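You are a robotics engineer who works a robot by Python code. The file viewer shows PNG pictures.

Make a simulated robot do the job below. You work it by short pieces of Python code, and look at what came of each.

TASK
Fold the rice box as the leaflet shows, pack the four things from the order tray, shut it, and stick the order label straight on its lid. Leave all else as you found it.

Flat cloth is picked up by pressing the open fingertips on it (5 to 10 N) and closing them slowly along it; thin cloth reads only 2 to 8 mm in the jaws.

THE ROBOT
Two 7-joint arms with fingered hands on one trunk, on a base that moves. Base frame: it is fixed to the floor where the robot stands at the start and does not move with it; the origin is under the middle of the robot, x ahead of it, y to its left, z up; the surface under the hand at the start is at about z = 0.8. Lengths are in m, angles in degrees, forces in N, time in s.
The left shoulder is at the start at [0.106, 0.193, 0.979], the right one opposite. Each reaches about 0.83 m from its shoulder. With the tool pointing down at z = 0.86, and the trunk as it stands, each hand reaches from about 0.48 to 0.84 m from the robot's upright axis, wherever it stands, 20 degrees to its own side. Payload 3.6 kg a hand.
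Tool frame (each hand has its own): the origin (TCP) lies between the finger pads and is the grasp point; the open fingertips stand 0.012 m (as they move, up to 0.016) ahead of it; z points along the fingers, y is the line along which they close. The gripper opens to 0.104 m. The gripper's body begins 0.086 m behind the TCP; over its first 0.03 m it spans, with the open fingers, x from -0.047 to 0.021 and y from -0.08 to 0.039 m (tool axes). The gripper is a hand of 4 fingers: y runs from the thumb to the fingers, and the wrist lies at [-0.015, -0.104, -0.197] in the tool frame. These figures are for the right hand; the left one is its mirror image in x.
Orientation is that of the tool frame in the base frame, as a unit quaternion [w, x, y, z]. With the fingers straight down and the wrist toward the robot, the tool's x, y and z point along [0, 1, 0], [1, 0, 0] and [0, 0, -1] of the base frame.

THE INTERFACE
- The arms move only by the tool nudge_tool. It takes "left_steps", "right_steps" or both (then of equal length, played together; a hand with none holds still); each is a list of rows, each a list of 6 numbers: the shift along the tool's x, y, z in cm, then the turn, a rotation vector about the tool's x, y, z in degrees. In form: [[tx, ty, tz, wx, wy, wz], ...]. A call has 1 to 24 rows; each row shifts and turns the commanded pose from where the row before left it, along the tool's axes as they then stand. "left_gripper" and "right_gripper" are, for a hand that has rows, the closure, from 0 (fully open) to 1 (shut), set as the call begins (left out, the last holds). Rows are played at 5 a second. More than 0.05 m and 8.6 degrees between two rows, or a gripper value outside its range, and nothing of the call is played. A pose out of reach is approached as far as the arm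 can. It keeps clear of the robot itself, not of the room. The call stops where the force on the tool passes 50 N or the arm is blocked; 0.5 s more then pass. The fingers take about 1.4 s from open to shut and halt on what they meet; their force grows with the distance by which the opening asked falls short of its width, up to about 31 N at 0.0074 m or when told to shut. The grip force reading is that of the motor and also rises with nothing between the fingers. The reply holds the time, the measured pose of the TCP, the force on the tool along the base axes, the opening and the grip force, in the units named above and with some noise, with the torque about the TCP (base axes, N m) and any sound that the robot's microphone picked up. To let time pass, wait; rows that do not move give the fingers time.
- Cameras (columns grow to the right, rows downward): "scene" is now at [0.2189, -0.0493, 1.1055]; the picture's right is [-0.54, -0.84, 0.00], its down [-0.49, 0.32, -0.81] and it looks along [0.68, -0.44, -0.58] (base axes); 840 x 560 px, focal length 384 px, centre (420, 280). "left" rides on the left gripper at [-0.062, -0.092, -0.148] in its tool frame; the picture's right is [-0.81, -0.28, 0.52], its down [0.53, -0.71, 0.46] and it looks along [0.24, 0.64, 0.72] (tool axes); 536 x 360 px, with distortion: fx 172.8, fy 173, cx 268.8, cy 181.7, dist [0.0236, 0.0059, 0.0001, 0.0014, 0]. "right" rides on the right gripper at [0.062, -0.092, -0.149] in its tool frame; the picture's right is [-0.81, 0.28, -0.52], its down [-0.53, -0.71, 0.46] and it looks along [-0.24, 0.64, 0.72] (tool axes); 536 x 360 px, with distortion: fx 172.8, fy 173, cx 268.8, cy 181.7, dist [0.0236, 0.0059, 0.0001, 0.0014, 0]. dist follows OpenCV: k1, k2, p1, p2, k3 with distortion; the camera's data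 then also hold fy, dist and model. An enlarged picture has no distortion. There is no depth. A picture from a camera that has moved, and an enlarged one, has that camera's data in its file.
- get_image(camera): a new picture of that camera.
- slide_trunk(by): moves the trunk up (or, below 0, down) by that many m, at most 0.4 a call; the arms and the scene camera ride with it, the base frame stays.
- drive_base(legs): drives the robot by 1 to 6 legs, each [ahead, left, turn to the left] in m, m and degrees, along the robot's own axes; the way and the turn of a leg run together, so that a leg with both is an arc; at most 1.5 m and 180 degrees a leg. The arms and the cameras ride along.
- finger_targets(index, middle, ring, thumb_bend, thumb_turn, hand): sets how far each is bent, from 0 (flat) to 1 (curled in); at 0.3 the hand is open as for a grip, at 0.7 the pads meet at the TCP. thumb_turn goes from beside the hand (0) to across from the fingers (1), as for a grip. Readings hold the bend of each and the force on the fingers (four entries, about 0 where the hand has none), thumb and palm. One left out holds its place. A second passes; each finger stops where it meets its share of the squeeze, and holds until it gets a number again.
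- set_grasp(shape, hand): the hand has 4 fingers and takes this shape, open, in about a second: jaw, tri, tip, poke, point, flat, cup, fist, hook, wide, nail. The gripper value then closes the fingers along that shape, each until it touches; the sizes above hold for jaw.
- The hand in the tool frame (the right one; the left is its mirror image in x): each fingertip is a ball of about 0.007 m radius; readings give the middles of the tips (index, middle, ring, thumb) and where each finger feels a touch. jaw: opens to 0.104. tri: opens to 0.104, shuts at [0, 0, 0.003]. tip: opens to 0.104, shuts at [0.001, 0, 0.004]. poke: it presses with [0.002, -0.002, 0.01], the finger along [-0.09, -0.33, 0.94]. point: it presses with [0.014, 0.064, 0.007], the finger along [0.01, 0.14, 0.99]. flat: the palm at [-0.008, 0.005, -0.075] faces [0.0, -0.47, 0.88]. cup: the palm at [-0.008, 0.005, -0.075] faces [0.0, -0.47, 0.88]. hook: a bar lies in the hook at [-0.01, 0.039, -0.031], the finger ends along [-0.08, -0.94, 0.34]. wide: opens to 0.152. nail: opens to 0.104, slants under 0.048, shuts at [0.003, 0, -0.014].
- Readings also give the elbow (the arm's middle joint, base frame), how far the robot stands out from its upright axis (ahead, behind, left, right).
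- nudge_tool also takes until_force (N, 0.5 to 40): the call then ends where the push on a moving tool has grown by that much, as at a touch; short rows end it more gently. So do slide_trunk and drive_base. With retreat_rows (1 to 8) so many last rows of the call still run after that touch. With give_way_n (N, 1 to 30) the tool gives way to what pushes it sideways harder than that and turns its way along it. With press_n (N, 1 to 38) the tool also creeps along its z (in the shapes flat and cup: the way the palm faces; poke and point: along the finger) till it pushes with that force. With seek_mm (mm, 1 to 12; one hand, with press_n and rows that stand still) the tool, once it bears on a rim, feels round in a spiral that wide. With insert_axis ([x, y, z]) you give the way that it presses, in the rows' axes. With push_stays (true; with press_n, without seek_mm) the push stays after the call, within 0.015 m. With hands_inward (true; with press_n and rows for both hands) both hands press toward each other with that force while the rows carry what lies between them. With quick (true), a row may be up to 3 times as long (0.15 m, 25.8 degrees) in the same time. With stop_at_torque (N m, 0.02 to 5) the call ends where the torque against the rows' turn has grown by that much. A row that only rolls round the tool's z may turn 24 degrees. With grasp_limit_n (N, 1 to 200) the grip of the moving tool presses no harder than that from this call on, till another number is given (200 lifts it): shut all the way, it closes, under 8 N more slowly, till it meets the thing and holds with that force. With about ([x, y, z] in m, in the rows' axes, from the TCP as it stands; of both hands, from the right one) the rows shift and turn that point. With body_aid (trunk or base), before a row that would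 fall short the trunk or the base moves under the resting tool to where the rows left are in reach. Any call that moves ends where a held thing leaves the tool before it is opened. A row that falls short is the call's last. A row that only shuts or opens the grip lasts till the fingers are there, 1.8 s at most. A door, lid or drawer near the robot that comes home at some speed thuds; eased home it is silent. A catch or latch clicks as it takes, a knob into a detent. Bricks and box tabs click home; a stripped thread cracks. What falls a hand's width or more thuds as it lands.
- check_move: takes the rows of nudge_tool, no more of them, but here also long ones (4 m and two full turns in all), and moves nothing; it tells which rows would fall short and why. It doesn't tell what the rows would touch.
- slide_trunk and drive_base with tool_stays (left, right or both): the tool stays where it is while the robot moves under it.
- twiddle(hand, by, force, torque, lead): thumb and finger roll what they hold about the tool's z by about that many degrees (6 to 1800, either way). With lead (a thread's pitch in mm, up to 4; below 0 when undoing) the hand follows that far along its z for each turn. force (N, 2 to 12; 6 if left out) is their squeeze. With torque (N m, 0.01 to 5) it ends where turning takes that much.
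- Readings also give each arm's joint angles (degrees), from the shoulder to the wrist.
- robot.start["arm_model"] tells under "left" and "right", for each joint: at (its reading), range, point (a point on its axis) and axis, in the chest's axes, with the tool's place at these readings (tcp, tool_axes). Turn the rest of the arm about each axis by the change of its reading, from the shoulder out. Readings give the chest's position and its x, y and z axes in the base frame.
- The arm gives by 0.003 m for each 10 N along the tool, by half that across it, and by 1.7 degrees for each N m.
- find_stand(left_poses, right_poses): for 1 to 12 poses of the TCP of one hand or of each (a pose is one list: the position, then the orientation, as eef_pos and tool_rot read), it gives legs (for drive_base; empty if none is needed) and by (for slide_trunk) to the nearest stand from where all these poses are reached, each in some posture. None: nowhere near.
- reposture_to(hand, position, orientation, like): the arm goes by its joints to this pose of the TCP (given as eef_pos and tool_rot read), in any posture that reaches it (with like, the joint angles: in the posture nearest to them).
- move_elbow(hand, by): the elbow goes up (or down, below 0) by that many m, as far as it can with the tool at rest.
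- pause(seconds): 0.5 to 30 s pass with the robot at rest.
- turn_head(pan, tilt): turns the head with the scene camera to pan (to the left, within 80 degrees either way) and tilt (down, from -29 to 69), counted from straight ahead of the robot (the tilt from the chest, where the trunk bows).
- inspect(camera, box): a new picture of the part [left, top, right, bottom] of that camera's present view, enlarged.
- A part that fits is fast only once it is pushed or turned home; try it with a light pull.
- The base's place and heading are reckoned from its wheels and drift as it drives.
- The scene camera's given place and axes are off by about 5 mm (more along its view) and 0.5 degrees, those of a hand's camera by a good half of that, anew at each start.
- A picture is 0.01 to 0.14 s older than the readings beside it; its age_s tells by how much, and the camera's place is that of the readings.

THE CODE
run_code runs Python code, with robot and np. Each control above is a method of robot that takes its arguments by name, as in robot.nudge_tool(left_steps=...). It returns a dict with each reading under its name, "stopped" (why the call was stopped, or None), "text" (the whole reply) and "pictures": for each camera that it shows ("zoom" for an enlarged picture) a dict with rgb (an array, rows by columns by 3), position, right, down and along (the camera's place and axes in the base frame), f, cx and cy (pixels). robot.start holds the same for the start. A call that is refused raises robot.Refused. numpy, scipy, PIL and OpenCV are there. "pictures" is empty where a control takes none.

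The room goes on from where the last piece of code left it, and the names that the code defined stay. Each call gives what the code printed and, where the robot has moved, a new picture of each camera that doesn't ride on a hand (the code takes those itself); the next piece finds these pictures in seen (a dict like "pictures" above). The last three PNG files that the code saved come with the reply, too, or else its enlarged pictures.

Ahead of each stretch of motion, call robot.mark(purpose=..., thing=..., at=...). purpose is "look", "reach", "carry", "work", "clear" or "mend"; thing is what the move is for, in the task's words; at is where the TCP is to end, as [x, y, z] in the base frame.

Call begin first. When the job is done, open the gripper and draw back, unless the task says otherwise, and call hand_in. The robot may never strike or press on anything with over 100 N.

Request:
begin()

```text
The code runs in /workdir/runs/start0.
time: 0.0
left_eef_pos: [0.4912, 0.0408, 1.0154]
left_tool_rot: [0.0, 0.707, 0.707, -0.001]
left_ft_force: [0.3, -0.8, -0.1]
left_torque: [0.0, 0.0, -0.01]
left_opening: 0.1038
left_finger_force: 0.2
left_shape: jaw
left_bend: [0.3, 0.3, 0.3, 0.3, 0.97]
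left_finger forces: [0.0, 0.0, 0.0, 0.1, 0.0, 0.0]
left_fingertips: [[-0.0061, 0.0584, 0.0035], [0.0106, 0.0593, 0.0042], [0.0282, 0.0602, -0.0002], [-0.0002, -0.0587, 0.0027]]
left_joint angles: [143.6, 25.7, -59.6, 110.4, 76.6, -115.2, 76.3]
left_elbow: [0.3861, 0.3025, 1.0656]
right_eef_pos: [0.3692, -0.3438, 0.9891]
right_tool_rot: [0.0, 0.707, 0.707, -0.001]
right_ft_force: [0.2, 0.0, 0.1]
right_torque: [-0.03, 0.04, 0.02]
right_opening: 0.1037
right_finger_force: 0.0
right_shape: jaw
right_bend: [0.3, 0.3, 0.3, 0.3, 0.97]
right_finger forces: [0.1, 0.0, 0.1, 0.0, 0.0, 0.1]
right_fingertips: [[0.0056, 0.0578, 0.0028], [-0.0111, 0.0588, 0.0046], [-0.0283, 0.0594, 0.0], [0.0003, -0.0591, 0.0017]]
right_joint angles: [33.2, 86.4, 59.6, 129.4, 98.7, -104.6, 37.6]
right_elbow: [0.1212, -0.5027, 0.983]
trunk travel left (down, up): [-0.207, 0.329]
robot x, y, heading: [0.0016, -0.0008, -0.2]
stands out: [0.568, 0.296, 0.376, 0.572]
chest position: [0.0907, -0.0001, 0.9919]
chest axes: [[0.7767, 0.0, -0.6298], [0.0, 1.0, 0.0], [0.6298, 0.0, 0.7767]]
head pan, tilt: [-33.0, 35.8]
at 0 s; pictures: scene
```

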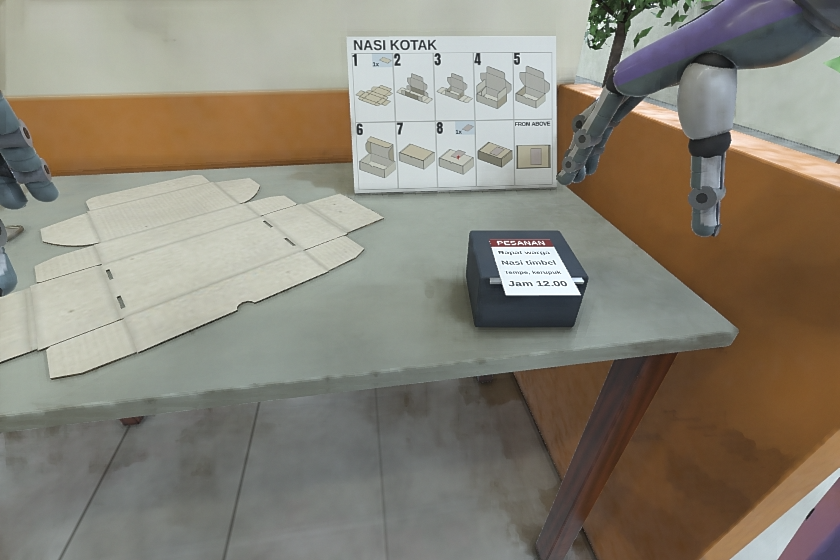

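```python
from PIL import Image
import json
print(robot.start.keys())
def save(p,name): Image.fromarray(np.asarray(p['rgb']).astype(np.uint8)).save(name)
r=robot.inspect(camera='scene',box=[340,30,565,200])
print(r['text'])
save(r['pictures']['zoom'],'leaf.png')
print({k:v for k,v in r['pictures']['zoom'].items() if k!='rgb'}, r['pictures']['zoom']['rgb'].shape)
print(robot.start['arm_model'])
```

```text
dict_keys(['stopped', 'text', 'time', 'left_eef_pos', 'left_tool_rot', 'left_ft_force', 'left_torque', 'left_opening', 'left_finger_force', 'left_shape', 'left_bend', 'left_finger forces', 'left_fingertips', 'left_joint angles', 'left_elbow', 'right_eef_pos', 'right_tool_rot', 'right_ft_force', 'right_torque', 'right_opening', 'right_finger_force', 'right_shape', 'right_bend', 'right_finger forces', 'right_fingertips', 'right_joint angles', 'right_elbow', 'trunk travel left (down, up)', 'robot x, y, heading', 'stands out', 'chest position', 'chest axes', 'head pan, tilt', 'pictures', 'arm_model'])
3.29 times; it has an f, cx and cy of its own
{'position': array([ 0.2189, -0.0493,  1.1055]), 'right': array([-0.5446, -0.8387,  0.    ]), 'down': array([-0.4907,  0.3186, -0.811 ]), 'along': array([ 0.6802, -0.4416, -0.585 ]), 'f': 1266.3, 'cx': 312.9, 'cy': 823.5, 'age_s': 0.095} (560, 840, 3)
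{'left': {'at': [143.57, 25.67, -59.55, 110.41, 76.64, -115.17, 76.3], 'range': [[-66.0, 170.0], [-23.0, 147.0], [-147.0, 147.0], [2.0, 144.0], [-164.0, 164.0], [-115.0, 115.0], [-172.0, 172.0]], 'point': [[0.02, 0.1246, 0.0], [0.02, 0.1926, 0.0], [0.0701, 0.2332, 0.0679], [0.1816, 0.3051, 0.2438], [0.161, 0.228, 0.2984], [0.0904, 0.0558, 0.3592], [0.1437, 0.0558, 0.3459]], 'axis': [[0.0, -1.0, 0.0], [-0.8046, 0.0, 0.5938], [-0.5352, -0.4332, -0.7252], [0.824, -0.4567, -0.3353], [0.3609, 0.8793, -0.3107], [-0.2345, -0.2369, -0.9428], [-0.9704, 0.0, 0.2414]], 'slides': [False, False, False, False, False, False, False], 'tcp': [0.2957, 0.0408, 0.2718], 'tool_axes': [[0.0, 1.0, -0.0001], [0.7768, 0.0001, 0.6298], [0.6298, -0.0001, -0.7768]]}, 'right': {'at': [33.19, 86.39, 59.65, 129.44, 98.68, -104.61, 37.63], 'range': [[-66.0, 170.0], [-23.0, 147.0], [-147.0, 147.0], [2.0, 144.0], [-164.0, 164.0], [-115.0, 115.0], [-172.0, 172.0]], 'point': [[0.02, -0.1246, 0.0], [0.02, -0.1926, 0.0], [0.0232, -0.286, -0.0049], [0.0294, -0.5056, 0.0126], [0.0237, -0.4745, 0.104], [0.0121, -0.3585, 0.2614], [0.0655, -0.3586, 0.2481]], 'axis': [[0.0, -1.0, 0.0], [-0.8368, 0.0, -0.5475], [0.0345, -0.998, -0.0527], [-0.9982, -0.0318, -0.0504], [-0.0594, 0.5921, 0.8037], [0.1465, -0.7912, 0.5937], [0.9705, -0.0013, -0.2412]], 'slides': [False, False, False, False, False, False, False], 'tcp': [0.2175, -0.3439, 0.174], 'tool_axes': [[0.0009, 1.0, -0.0014], [0.7767, 0.0001, 0.6299], [0.6299, -0.0017, -0.7767]]}}
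at 0 s; pictures: leaf.png
```

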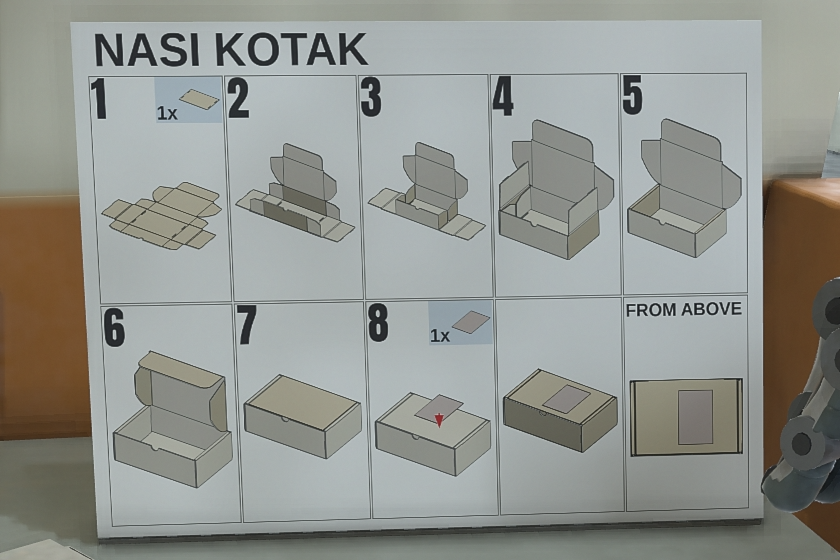

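```python
def zoom(box,name,cam='scene'):
    r=robot.inspect(camera=cam,box=box); p=r['pictures']['zoom']; save(p,name); return p
zoom([350,65,480,125],'a.png');zoom([450,55,560,125],'b.png');zoom([352,120,480,192],'c.png')
```

```text
at 0 s; pictures: a.png, b.png, c.png
```

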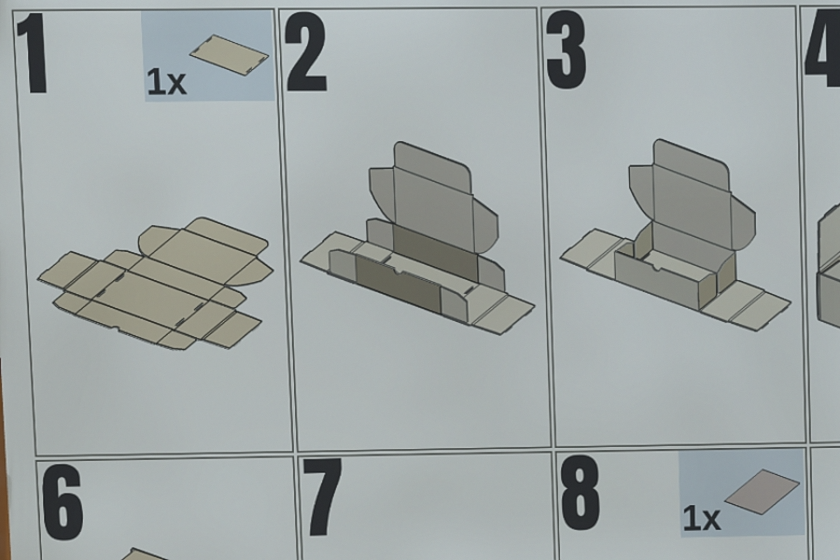

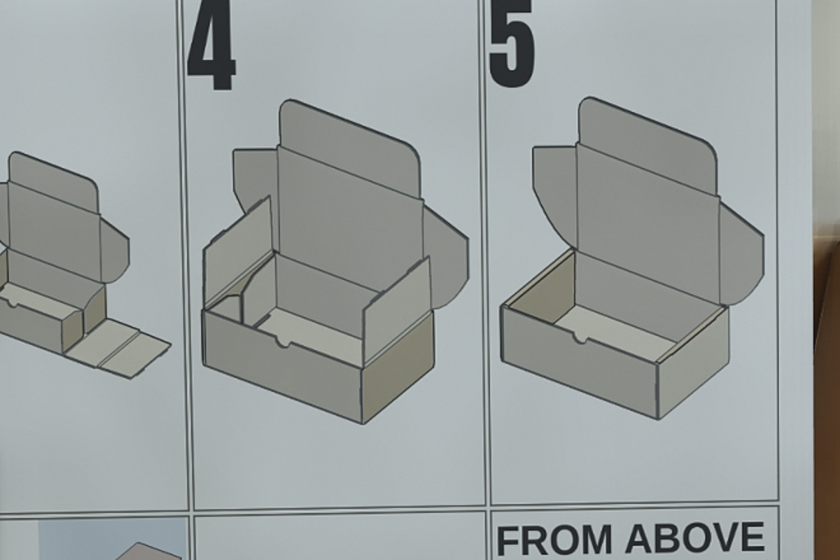

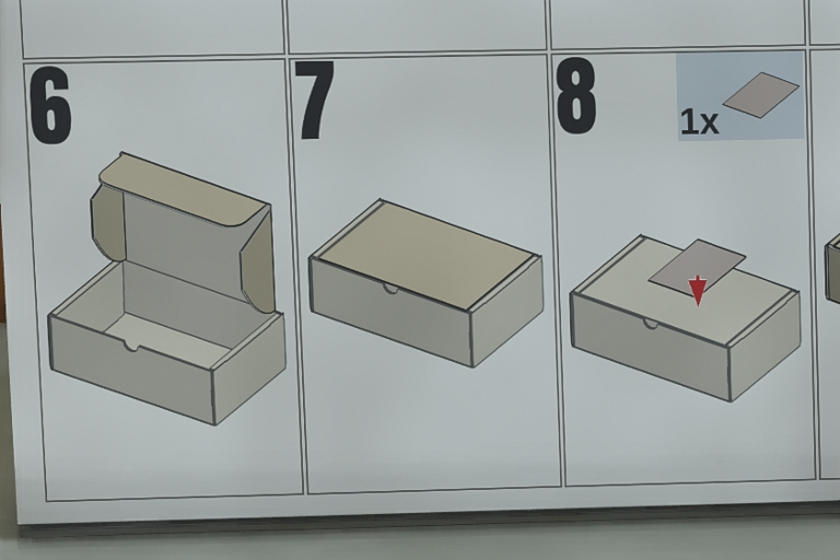

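```python
zoom([450,118,560,192],'a.png')
for c in ['left','right']:
    r=robot.get_image(camera=c); save(r['pictures'][c],c+'.png')
```

```text
at 0 s; pictures: a.png, left.png, right.png
```

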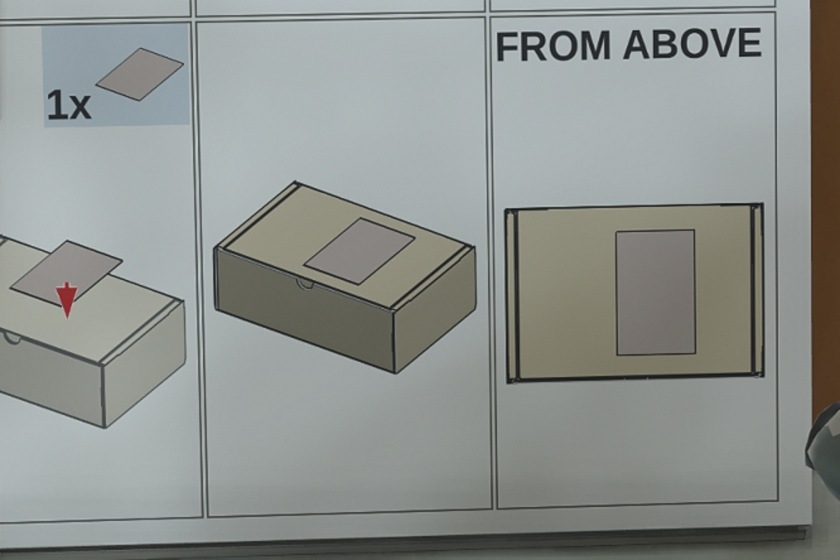

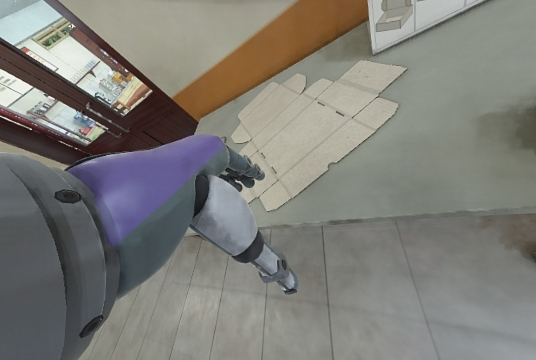

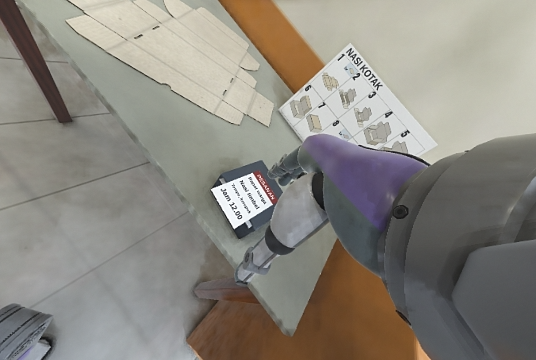

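```python
P0=robot.start['pictures']['scene']
robot.mark(purpose='look',thing='order tray and box blank',at=[0.4912,0.0408,1.0154])
r=robot.turn_head(pan=15,tilt=30)
print(r['text'])
```

```text
time: 1.6
left_eef_pos: [0.4912, 0.0408, 1.0154]
left_tool_rot: [0.0, 0.707, 0.707, -0.001]
left_ft_force: [-0.1, 0.5, 0.1]
left_torque: [0.04, 0.01, 0.01]
left_opening: 0.1038
left_finger_force: 0.1
left_shape: jaw
left_bend: [0.3, 0.3, 0.3, 0.3, 0.97]
left_finger forces: [0.1, 0.0, 0.0, 0.0, 0.0, 0.0]
left_fingertips: [[-0.0061, 0.0584, 0.0035], [0.0106, 0.0593, 0.0042], [0.0282, 0.0602, -0.0002], [-0.0002, -0.0587, 0.0027]]
left_joint angles: [143.6, 25.7, -59.6, 110.4, 76.6, -115.2, 76.3]
left_elbow: [0.3861, 0.3025, 1.0656]
right_eef_pos: [0.3692, -0.3438, 0.9891]
right_tool_rot: [0.0, 0.707, 0.707, -0.001]
right_ft_force: [-0.1, 0.2, 0.5]
right_torque: [0.03, 0.01, -0.03]
right_opening: 0.1037
right_finger_force: 0.1
right_shape: jaw
right_bend: [0.3, 0.3, 0.3, 0.3, 0.97]
right_finger forces: [0.0, 0.1, 0.0, 0.0, 0.0, 0.0]
right_fingertips: [[0.0056, 0.0578, 0.0028], [-0.0111, 0.0588, 0.0046], [-0.0283, 0.0594, 0.0], [0.0003, -0.0591, 0.0017]]
right_joint angles: [33.2, 86.4, 59.6, 129.4, 98.7, -104.6, 37.6]
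right_elbow: [0.1212, -0.5027, 0.983]
trunk travel left (down, up): [-0.207, 0.329]
robot x, y, heading: [0.0016, -0.0008, -0.2]
stands out: [0.568, 0.296, 0.376, 0.572]
chest position: [0.0907, -0.0001, 0.9919]
chest axes: [[0.7767, 0.0, -0.6298], [0.0, 1.0, 0.0], [0.6298, 0.0, 0.7767]]
head pan, tilt: [14.9, 30.1]
at 2 s; pictures: scene
```

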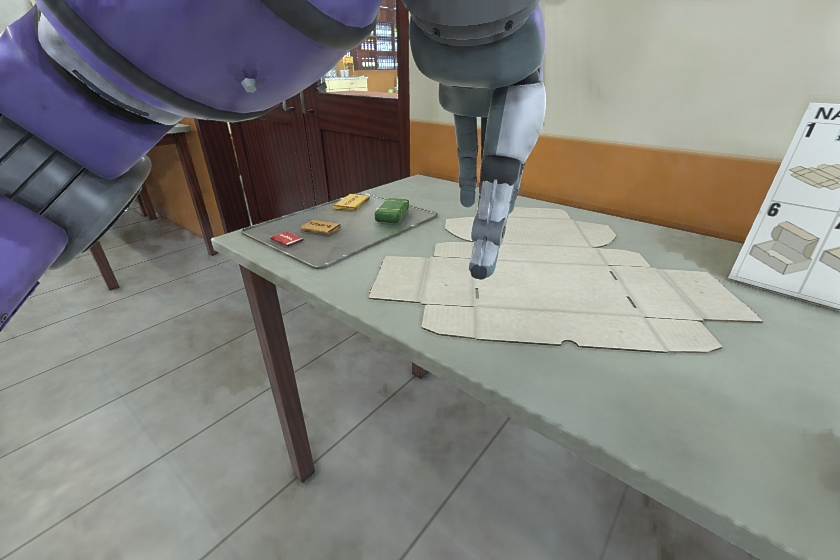

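```python
import cv2
from scipy.spatial.transform import Rotation as Rot
P1=seen['scene']
zt=zoom([230,170,450,290],'a.png')
zb=zoom([360,190,780,370],'b.png')
def ray(p,u,v):
    if 'dist' in p and p.get('dist') is not None:
        K=np.array([[p['f'],0,p['cx']],[0,p.get('fy',p['f']),p['cy']],[0,0,1]])
        x,y=cv2.undistortPoints(np.array([[[u,v]]],float),K,np.array(p['dist'],float))[0,0]
    else:
        x,y=(u-p['cx'])/p['f'],(v-p['cy'])/p['f']
    d=x*np.array(p['right'])+y*np.array(p['down'])+np.array(p['along'])
    return np.array(p['position']),d/np.linalg.norm(d)
def onz(p,u,v,z):
    o,d=ray(p,u,v); return o+d*(z-o[2])/d[2]
def proj(p,X):
    X=np.asarray(X,float); D=X-np.array(p['position'])
    z=D@np.array(p['along']); x=D@np.array(p['right'])/z; y=D@np.array(p['down'])/z
    fy=p['f']
    if 'dist' in p and p.get('dist') is not None:
        k1,k2,p1,p2,k3=p['dist']; r2=x*x+y*y; k=1+k1*r2+k2*r2**2+k3*r2**3
        x,y=x*k+2*p1*x*y+p2*(r2+2*x*x), y*k+p1*(r2+2*y*y)+2*p2*x*y
        fy=p.get('fy',p['f'])
    u=p['f']*x+p['cx']; v=fy*y+p['cy']
    u=np.where(z>0,u,-1e4)
    return np.stack([u,v],-1)
def tri(obs):
    A=np.zeros((3,3));b=np.zeros(3);L=[]
    for p,u,v in obs:
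        o,d=ray(p,u,v); M=np.eye(3)-np.outer(d,d); A+=M;b+=M@o;L.append((M,o))
    X=np.linalg.solve(A,b)
    return X,[round(float(np.linalg.norm(M@(X-o))),4) for M,o in L]
def topdown(p,z,x0,x1,y0,y1,s=1000):
    xs=np.arange(x1,x0,-1/s); ys=np.arange(y1,y0,-1/s)
    X,Y=np.meshgrid(xs,ys,indexing='ij')
    uv=proj(p,np.stack([X,Y,np.full_like(X,z)],-1)).astype(np.float32)
    return cv2.remap(np.asarray(p['rgb']).astype(np.uint8),uv[...,0],uv[...,1],cv2.INTER_CUBIC)
a=topdown(P0,0.8,0.1,1.2,-0.7,0.7,700); b=topdown(P1,0.8,0.1,1.2,-0.7,0.7,700)
m=np.where((b.sum(-1,keepdims=True)>0)&(a.sum(-1,keepdims=True)>0),(a/2+b/2),a+b).astype(np.uint8)
Image.fromarray(m).save('c.png')
print(P1['position'])
```

```text
[0.2333 0.024  1.1147]
at 2 s; pictures: a.png, b.png, c.png
```

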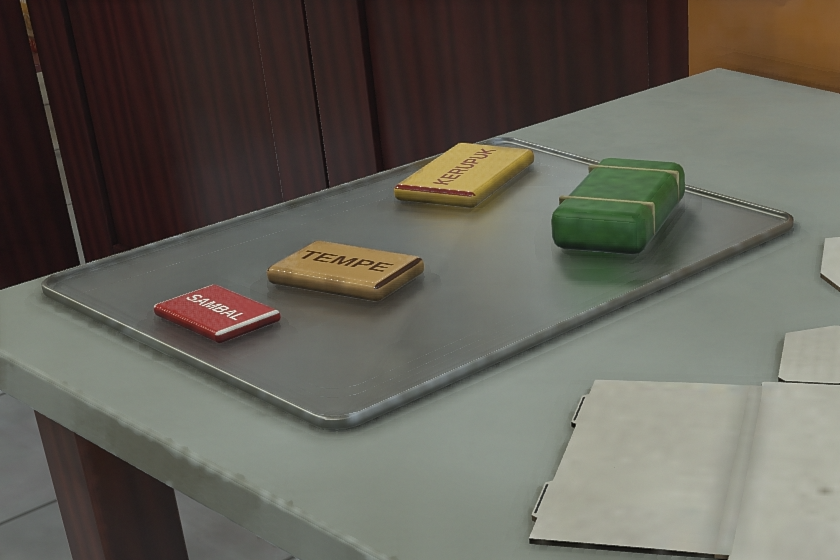

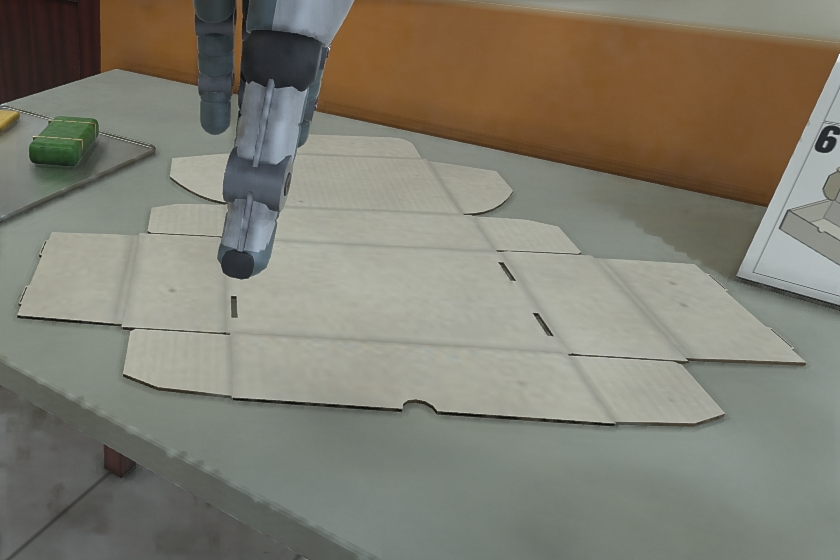

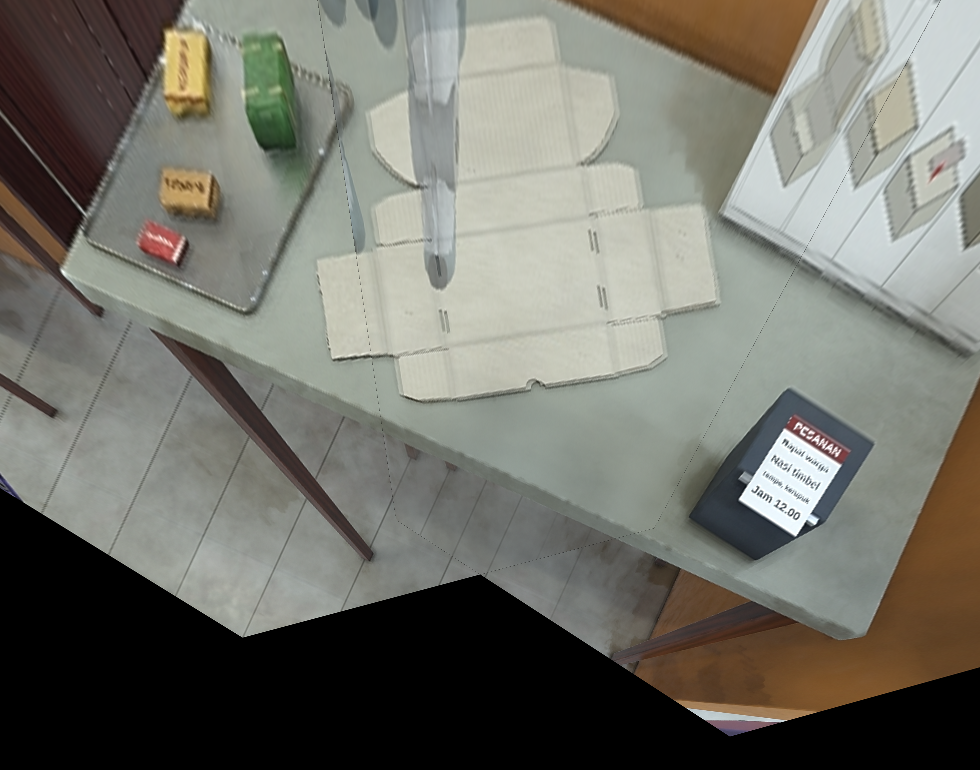

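```python
z1=zoom([360,250,500,345],'a.png')
z2=zoom([490,270,630,365],'b.png')
z3=zoom([630,262,770,357],'c.png')
```

```text
at 2 s; pictures: a.png, b.png, c.png
```

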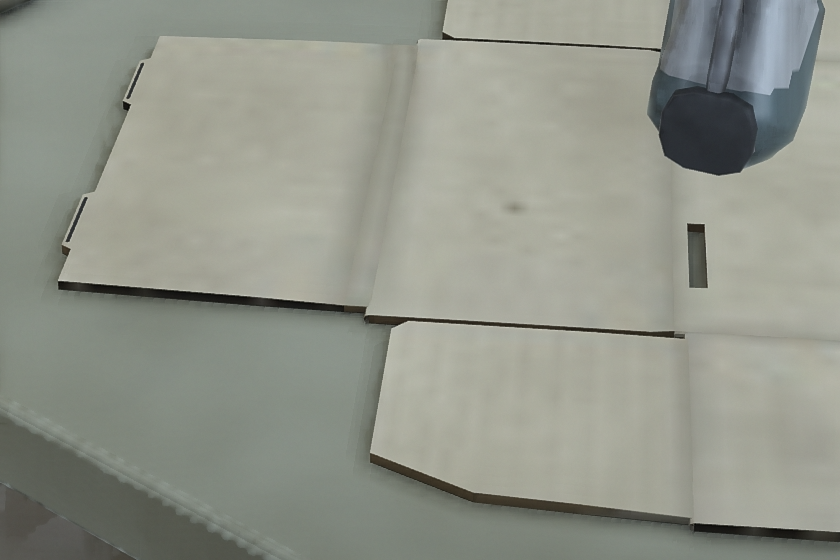

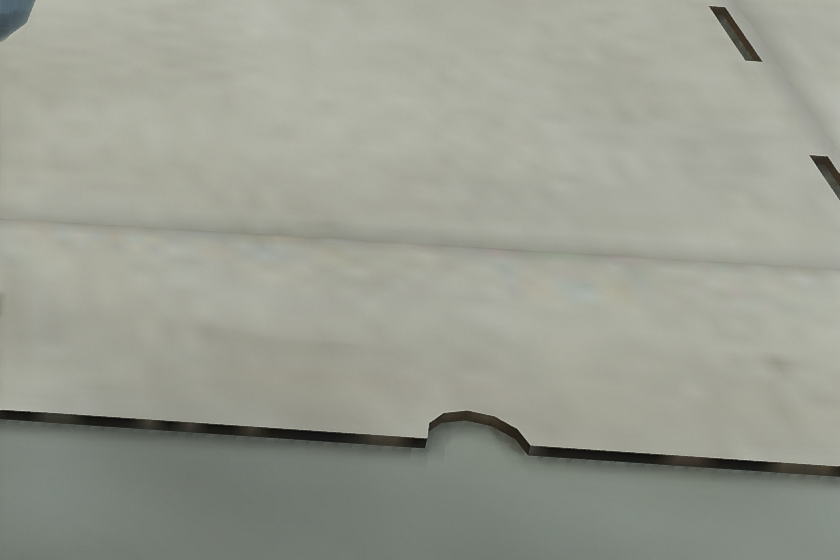

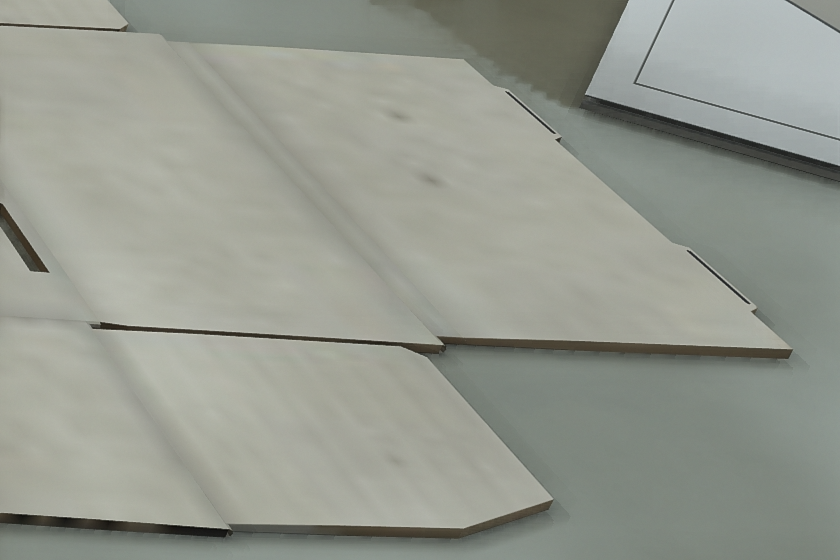

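```python
z4=zoom([430,195,660,290],'a.png')
zl=zoom([215,50,425,220],'b.png','left')
zr=zoom([60,0,290,135],'c.png','right')
print({k:v for k,v in zl.items() if k!='rgb'})
print({k:v for k,v in zr.items() if k!='rgb'})
```

```text
{'position': array([ 0.4004, -0.0208,  1.1654]), 'right': array([-0.2748, -0.8102, -0.5178]), 'down': array([-0.7135,  0.5328, -0.455 ]), 'along': array([ 0.6445,  0.2444, -0.7245]), 'f': 368.6, 'cx': 162.9, 'cy': 275.9, 'age_s': 0.084}
{'position': array([ 0.2775, -0.2804,  1.137 ]), 'right': array([ 0.2746, -0.8098,  0.5185]), 'down': array([-0.7127, -0.5334, -0.4556]), 'along': array([ 0.6455, -0.2445, -0.7235]), 'f': 417.5, 'cx': 484.9, 'cy': 427.9, 'age_s': 0.094}
at 2 s; pictures: a.png, b.png, c.png
```

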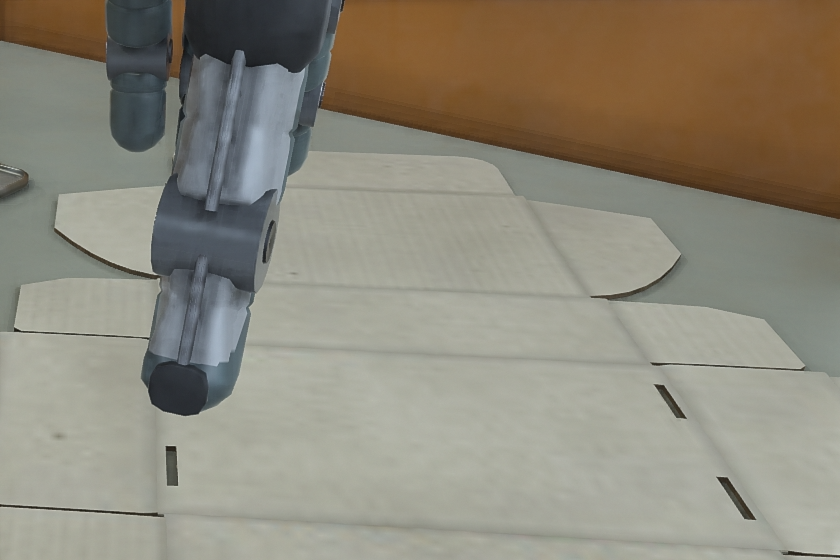

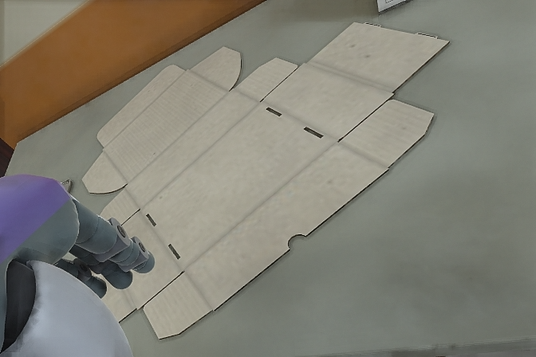

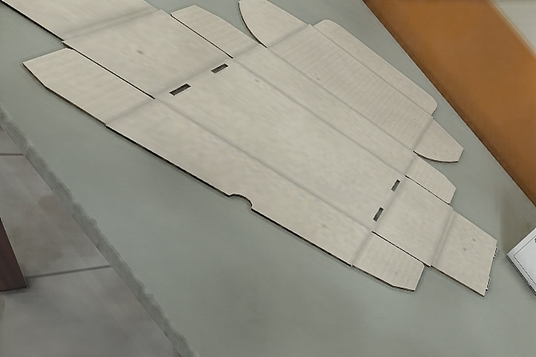

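```python
np.set_printoptions(precision=4,suppress=True,linewidth=150)
pts={'slotRF':[(z4,736,498),(zl,313.5,132),(zr,378.5,214),(P0,290.5,240.5)],
'slotRB':[(z4,670,401),(zl,274,111.5),(zr,395.5,185),(P0,268,224)],
'slotLF':[(z4,172,466),(zl,174.5,251.5),(zr,180,90),(P0,121,301.5)],
'cornerRF':[(z3,792,350),(zl,449.5,41),(zr,484,295),(P0,384,217.5)],
'earRF':[(z3,553,501),(zl,434,113),(zr,415,290),(P0,364,248)],
'earLF':[(z1,370,453),(zl,159,338),(zr,23,63),(P0,51,378)]}
for k,o in pts.items(): print(k,*tri(o), tri(o[1:3])[0], tri([o[0],o[3]])[0])
```

```text
slotRF [ 0.7789 -0.1596  0.8028] [0.0047, 0.0062, 0.0052, 0.0078] [ 0.7763 -0.157   0.8102] [ 0.849  -0.1814  0.7586]
slotRB [ 0.8597 -0.1461  0.8026] [0.0045, 0.0072, 0.0058, 0.0086] [ 0.8563 -0.1433  0.8109] [ 0.9308 -0.1644  0.7618]
slotLF [0.7404 0.068  0.8039] [0.0029, 0.0064, 0.004, 0.0076] [0.7441 0.073  0.8047] [0.7901 0.0722 0.7703]
cornerRF [ 0.7743 -0.3268  0.8024] [0.0051, 0.0077, 0.0059, 0.0078] [ 0.7681 -0.3222  0.8141] [ 0.8368 -0.3654  0.7605]
earRF [ 0.6976 -0.2507  0.8018] [0.0045, 0.0066, 0.005, 0.0063] [ 0.6933 -0.248   0.8118] [ 0.7455 -0.2769  0.7649]
earLF [0.6347 0.1289 0.8041] [0.0018, 0.0064, 0.0035, 0.0077] [0.6393 0.1362 0.8019] [0.6768 0.1396 0.7691]
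at 2 s; pictures: none, as the robot has not moved
```

```python
Z=0.803
f={'slotRF':onz(z4,736,498,Z),'slotRB':onz(z4,670,401,Z),'slotLF':onz(z4,172,466,Z),
'cornerRF':onz(z3,792,350,Z),'cornerRB':onz(z3,464,59,Z),'cornerLF':onz(z1,58,281,Z),'cornerLB':onz(z1,160,37,Z),
'frontL':onz(z1,693,523,Z),'frontR':onz(z3,229,528,Z)}
for k,v in f.items(): print(k,v)
d=f['cornerLF']-f['cornerRF']; print(np.degrees(np.arctan2(-d[0],d[1])),np.linalg.norm(d))
d=f['cornerLB']-f['cornerRB']; print(np.degrees(np.arctan2(-d[0],d[1])),np.linalg.norm(d))
d=f['cornerLB']-f['cornerLF']; print(np.degrees(np.arctan2(d[1],d[0])),np.linalg.norm(d))
d=f['cornerRB']-f['cornerRF']; print(np.degrees(np.arctan2(d[1],d[0])),np.linalg.norm(d))
C=(f['cornerLF']+f['cornerRF']+f['cornerLB']+f['cornerRB'])/4; print(C)
def rect(p,C,yaw,z,u0,u1,v0,v1,s=1500,grid=0.05):
    # u ahead (box depth), v left
    c,sn=np.cos(np.radians(yaw)),np.sin(np.radians(yaw))
    us=np.arange(u1,u0,-1/s); vs=np.arange(v1,v0,-1/s)
    U,V=np.meshgrid(us,vs,indexing='ij')
    X=np.stack([C[0]+c*U-sn*V,C[1]+sn*U+c*V,np.full_like(U,z)],-1)
    uv=proj(p,X).astype(np.float32)
    im=cv2.remap(np.asarray(p['rgb']).astype(np.uint8),uv[...,0],uv[...,1],cv2.INTER_CUBIC)
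    if grid:
        for g in np.arange(np.ceil(u0/grid)*grid,u1,grid):
            r_=int(round((u1-g)*s)); cv2.line(im,(0,r_),(12,r_),(255,0,0),1); cv2.putText(im,'%.2f'%g,(14,r_+4),0,0.35,(255,0,0),1)
            for h in np.arange(np.ceil(v0/grid)*grid,v1,grid):
                c_=int(round((v1-h)*s)); cv2.drawMarker(im,(c_,r_),(255,0,0),cv2.MARKER_CROSS,5,1)
        for h in np.arange(np.ceil(v0/grid)*grid,v1,grid):
            c_=int(round((v1-h)*s)); cv2.putText(im,'%.2f'%h,(c_-12,10),0,0.35,(255,0,0),1)
    return im
Image.fromarray(rect(zb,C,8.3,Z,-0.2,0.4,-0.32,0.32,2000)).save('a.png')
Image.fromarray(rect(zl,C,8.3,Z,-0.2,0.4,-0.32,0.32,2000)).save('b.png')
```

```text
slotRF [ 0.7705 -0.1551  0.803 ]
slotRB [ 0.8494 -0.1424  0.803 ]
slotLF [0.7363 0.0677 0.803 ]
cornerRF [ 0.7649 -0.319   0.803 ]
cornerRB [ 0.9033 -0.2969  0.803 ]
cornerLF [0.6825 0.2233 0.803 ]
cornerLB [0.8203 0.2441 0.803 ]
frontL [0.627  0.0541 0.803 ]
frontR [ 0.6624 -0.1755  0.803 ]
8.64163170221094 0.5484592150532644
8.717143759110947 0.5473569119029182
8.599689492349453 0.1393894043383021
9.050859986017736 0.14011432092961434
[ 0.7928 -0.0371  0.803 ]
at 2 s; pictures: a.png, b.png
```

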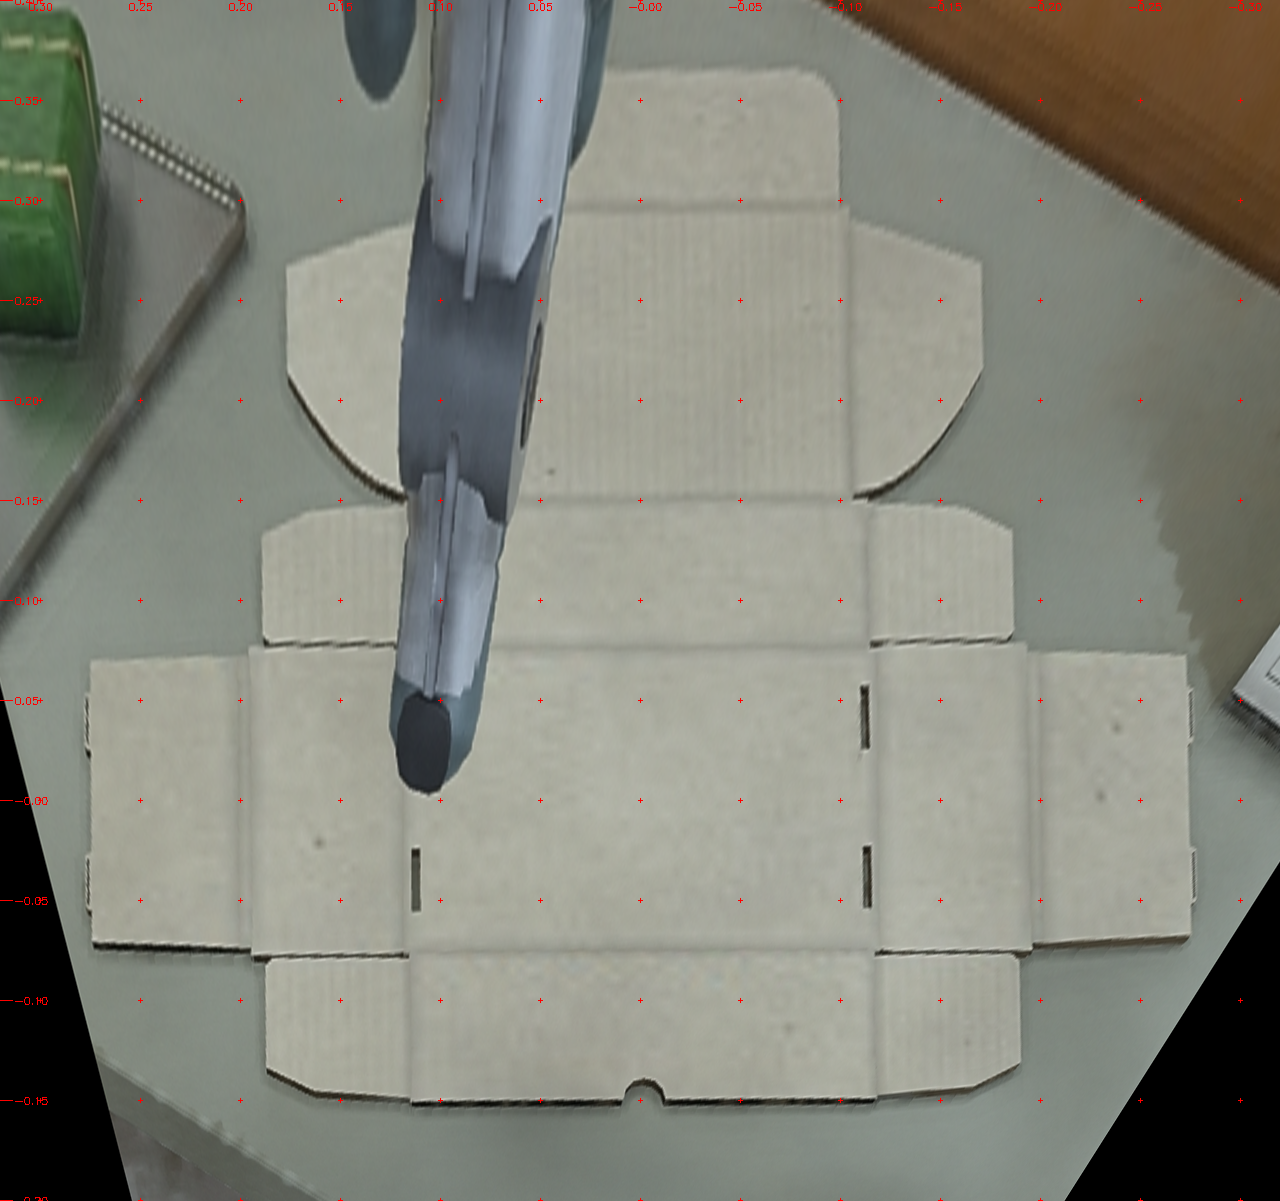

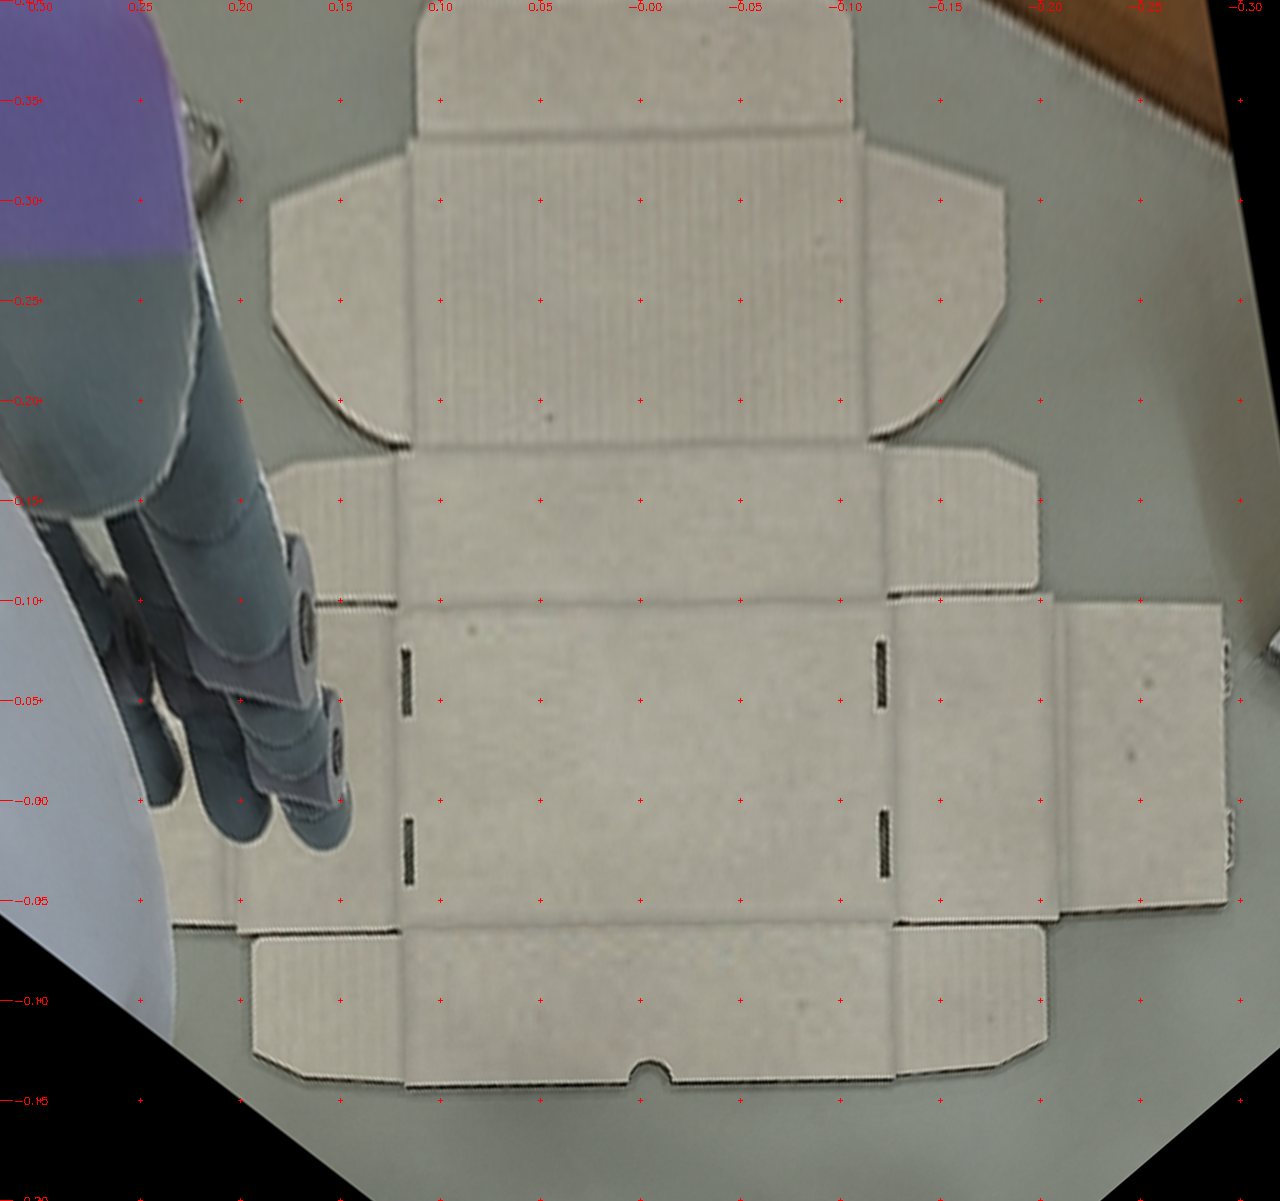

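```python
lib = r'''
import numpy as np, cv2
from scipy.spatial.transform import Rotation as Rot, Slerp
from scipy.optimize import least_squares
AM=robot.start['arm_model']
def q2R(q): return Rot.from_quat([q[1],q[2],q[3],q[0]]).as_matrix()
def R2q(R):
    q=Rot.from_matrix(R).as_quat(); return [float(q[3]),float(q[0]),float(q[1]),float(q[2])]
def rv(axis,deg):
    a=np.asarray(axis,float); return Rot.from_rotvec(a/np.linalg.norm(a)*np.radians(deg)).as_matrix()
def Rx(d): return rv([1,0,0],d)
def Ry(d): return rv([0,1,0],d)
def Rz(d): return rv([0,0,1],d)
RD=np.array([[0,1,0],[1,0,0],[0,0,-1.]])
def _rod(a,t):
    K=np.array([[0,-a[2],a[1]],[a[2],0,-a[0]],[-a[1],a[0],0]]); return np.eye(3)+np.sin(t)*K+(1-np.cos(t))*K@K
_M={h:dict(at=np.array(AM[h]['at']),pt=np.array(AM[h]['point']),ax=np.array([np.array(a)/np.linalg.norm(a) for a in AM[h]['axis']]),tcp=np.array(AM[h]['tcp']),R=np.array(AM[h]['tool_axes']).T,rng=np.array(AM[h]['range'])) for h in ('left','right')}
def fk(h,q,chest):
    m=_M[h]; R=np.array(chest[1]); t=np.array(chest[0]); pts=[]; axs=[]
    for i in range(7):
        pts.append(R@m['pt'][i]+t); axs.append(R@m['ax'][i])
        Ri=_rod(m['ax'][i],np.radians(q[i]-m['at'][i])); t=t+R@(m['pt'][i]-Ri@m['pt'][i]); R=R@Ri
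    return R@m['tcp']+t,R@m['R'],np.array(pts),np.array(axs)
def ik(h,p,R,q0,chest,it=60,margin=2):
    q=np.array(q0,float); m=_M[h]; lo=m['rng'][:,0]+margin; hi=m['rng'][:,1]-margin; mid=(lo+hi)/2
    for k in range(it):
        P,RR,pts,axs=fk(h,q,chest)
        e=np.r_[p-P,0.25*Rot.from_matrix(R@RR.T).as_rotvec()]
        if np.linalg.norm(e)<3e-4 and k>3: break
        J=np.vstack([np.cross(axs,P-pts).T,0.25*axs.T])
        w=np.ones(7)
        for _ in range(3):
            Jw=J*w; dq=w*(Jw.T@np.linalg.solve(Jw@Jw.T+1e-4*np.eye(6),e))
            bad=((q>=hi-1e-6)&(dq>0))|((q<=lo+1e-6)&(dq<0))
            if not bad.any(): break
            w[bad]=0
        dq=np.degrees(dq); s=np.abs(dq).max()
        if s>15: dq*=15/s
        q=np.clip(q+dq,lo,hi)
    P,RR,pts,axs=fk(h,q,chest)
    return q,np.linalg.norm(p-P),np.degrees(np.linalg.norm(Rot.from_matrix(R@RR.T).as_rotvec())),pts
S={}
LOG=[]
def upd(r):
    for k,v in r.items():
        if k not in('pictures','text','arm_model'): S[k]=v
    return r
def chest(): return (np.array(S['chest position']),np.array(S['chest axes']).T)
def pose(h): return np.array(S[h+'_eef_pos'],float),q2R(S[h+'_tool_rot'])
def tips(h):
    p,R=pose(h); return p+np.array(S[h+'_fingertips'])@R.T
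'''
open('lib1.py','w').write(lib); exec(lib)
upd(r if 'left_eef_pos' in r else robot.start)
for h in('left','right'):
    P,R,pts,axs=fk(h,S[h+'_joint angles'],chest()); print(P,pose(h)[0],np.abs(R-pose(h)[1]).max()); print(pts, S[h+'_elbow'])
```

```text
[0.4918 0.0411 1.0168] [0.4912 0.0408 1.0154] 0.00223832389608627
[[0.1062 0.1245 0.9793]
 [0.1062 0.1925 0.9793]
 [0.1879 0.2331 1.0005]
 [0.3852 0.3051 1.067 ]
 [0.4037 0.228  1.1223]
 [0.3872 0.0558 1.2139]
 [0.4203 0.0558 1.17  ]] [0.3861, 0.3025, 1.0656]
[ 0.3693 -0.344   0.99  ] [ 0.3692 -0.3438  0.9891] 0.0007050598529805543
[[ 0.1062 -0.1247  0.9793]
 [ 0.1062 -0.1927  0.9793]
 [ 0.1056 -0.2861  0.9735]
 [ 0.1215 -0.5057  0.9832]
 [ 0.1747 -0.4746  1.0578]
 [ 0.2649 -0.3587  1.1873]
 [ 0.298  -0.3588  1.1433]] [0.1212, -0.5027, 0.983]
at 2 s; pictures: none, as the robot has not moved
```

```python
PR0=robot.get_image(camera='right')['pictures']['right']; PL0=robot.get_image(camera='left')['pictures']['left']
print('table FR',onz(P0,736,334,0.8),onz(PR0,291,333,0.8))
print('table FL',onz(P1,212,238,0.8),'BL',onz(P1,417,175,0.8),'back',onz(P1,740,241,0.8), onz(P0,100,173,0.8),onz(P0,350,163,0.8))
print('front edge',onz(P1,500,397,0.8),onz(P0,380,381,0.8),onz(P0,0,419,0.8), onz(PL0,400,215,0.8))
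print('FL leg foot',onz(P1,305,480,0),'BL foot',onz(P1,420,377,0),'FR foot',onz(P0,548,565,0),onz(PR0,200,292,0))
print('wall foot',onz(P0,515,375,0),onz(P0,560,478,0),onz(P0,590,555,0),onz(PR0,186,342,0),onz(PR0,215,303,0))
for z in (0.85,0.9,0.95):print('wall top',z,onz(P0,560,88,z),onz(P0,840,178,z), onz(P0,840,152,z))
print('wall end',ray(P0,840,432),ray(P0,708,560))
print('leaflet',onz(P0,355,194,0.8),onz(P0,556,188,0.8))
print('base?',onz(PR0,50,315,0.3),onz(PR0,50,315,0.5),onz(PR0,20,303,0.3))
print(robot.find_stand(left_poses=[[0.8,0.2,0.81,0,0.707,0.707,0]],right_poses=[[0.65,-0.1,0.81,0,0.707,0.707,0],[0.95,-0.15,0.85,0,0.707,0.707,0]])['text'])
Image.fromarray(cv2.resize(PR0['rgb'],None,fx=2,fy=2,interpolation=cv2.INTER_CUBIC)).save('a.png')
```

```text
table FR [ 0.2904 -0.5241  0.8   ] [ 0.2999 -0.5381  0.8   ]
table FL [0.8138 0.6118 0.8   ] BL [1.3819 0.3392 0.8   ] back [ 1.0702 -0.4091  0.8   ] [1.299  0.0935 0.8   ] [ 1.0579 -0.3979  0.8   ]
front edge [0.5389 0.0166 0.8   ] [ 0.4516 -0.1529  0.8   ] [0.6008 0.1559 0.8   ] [ 0.4935 -0.0997  0.8   ]
FL leg foot [0.8278 0.5448 0.    ] BL foot [1.3395 0.3183 0.    ] FR foot [ 0.3447 -0.501   0.    ] [ 0.3611 -0.5251  0.    ]
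wall foot [ 0.8162 -0.8518  0.    ] [ 0.4715 -0.692   0.    ] [ 0.3027 -0.6039  0.    ] [ 0.1749 -0.5668  0.    ] [ 0.3426 -0.6259  0.    ]
wall top 0.85 [ 1.2512 -1.3361  0.85  ] [ 0.3677 -1.0459  0.85  ] [ 0.4205 -1.237   0.85  ]
wall top 0.9 [ 1.0492 -1.0843  0.9   ] [ 0.3386 -0.8509  0.9   ] [ 0.3811 -1.0046  0.9   ]
wall top 0.95 [ 0.8472 -0.8325  0.95  ] [ 0.3095 -0.6559  0.95  ] [ 0.3416 -0.7722  0.95  ]
wall end (array([ 0.2189, -0.0493,  1.1055]), array([-0.071 , -0.8037, -0.5908])) (array([ 0.2189, -0.0493,  1.1055]), array([-0.0589, -0.5794, -0.8129]))
leaflet [ 0.8866 -0.3302  0.8   ] [ 0.6917 -0.6859  0.8   ]
base? [ 0.1787 -0.1128  0.3   ] [ 0.2023 -0.1528  0.5   ] [ 0.1868 -0.0397  0.3   ]
legs: [[0.3, 0.15, 0.0]]
by: -0.2
at 2 s; pictures: scene, a.png
```

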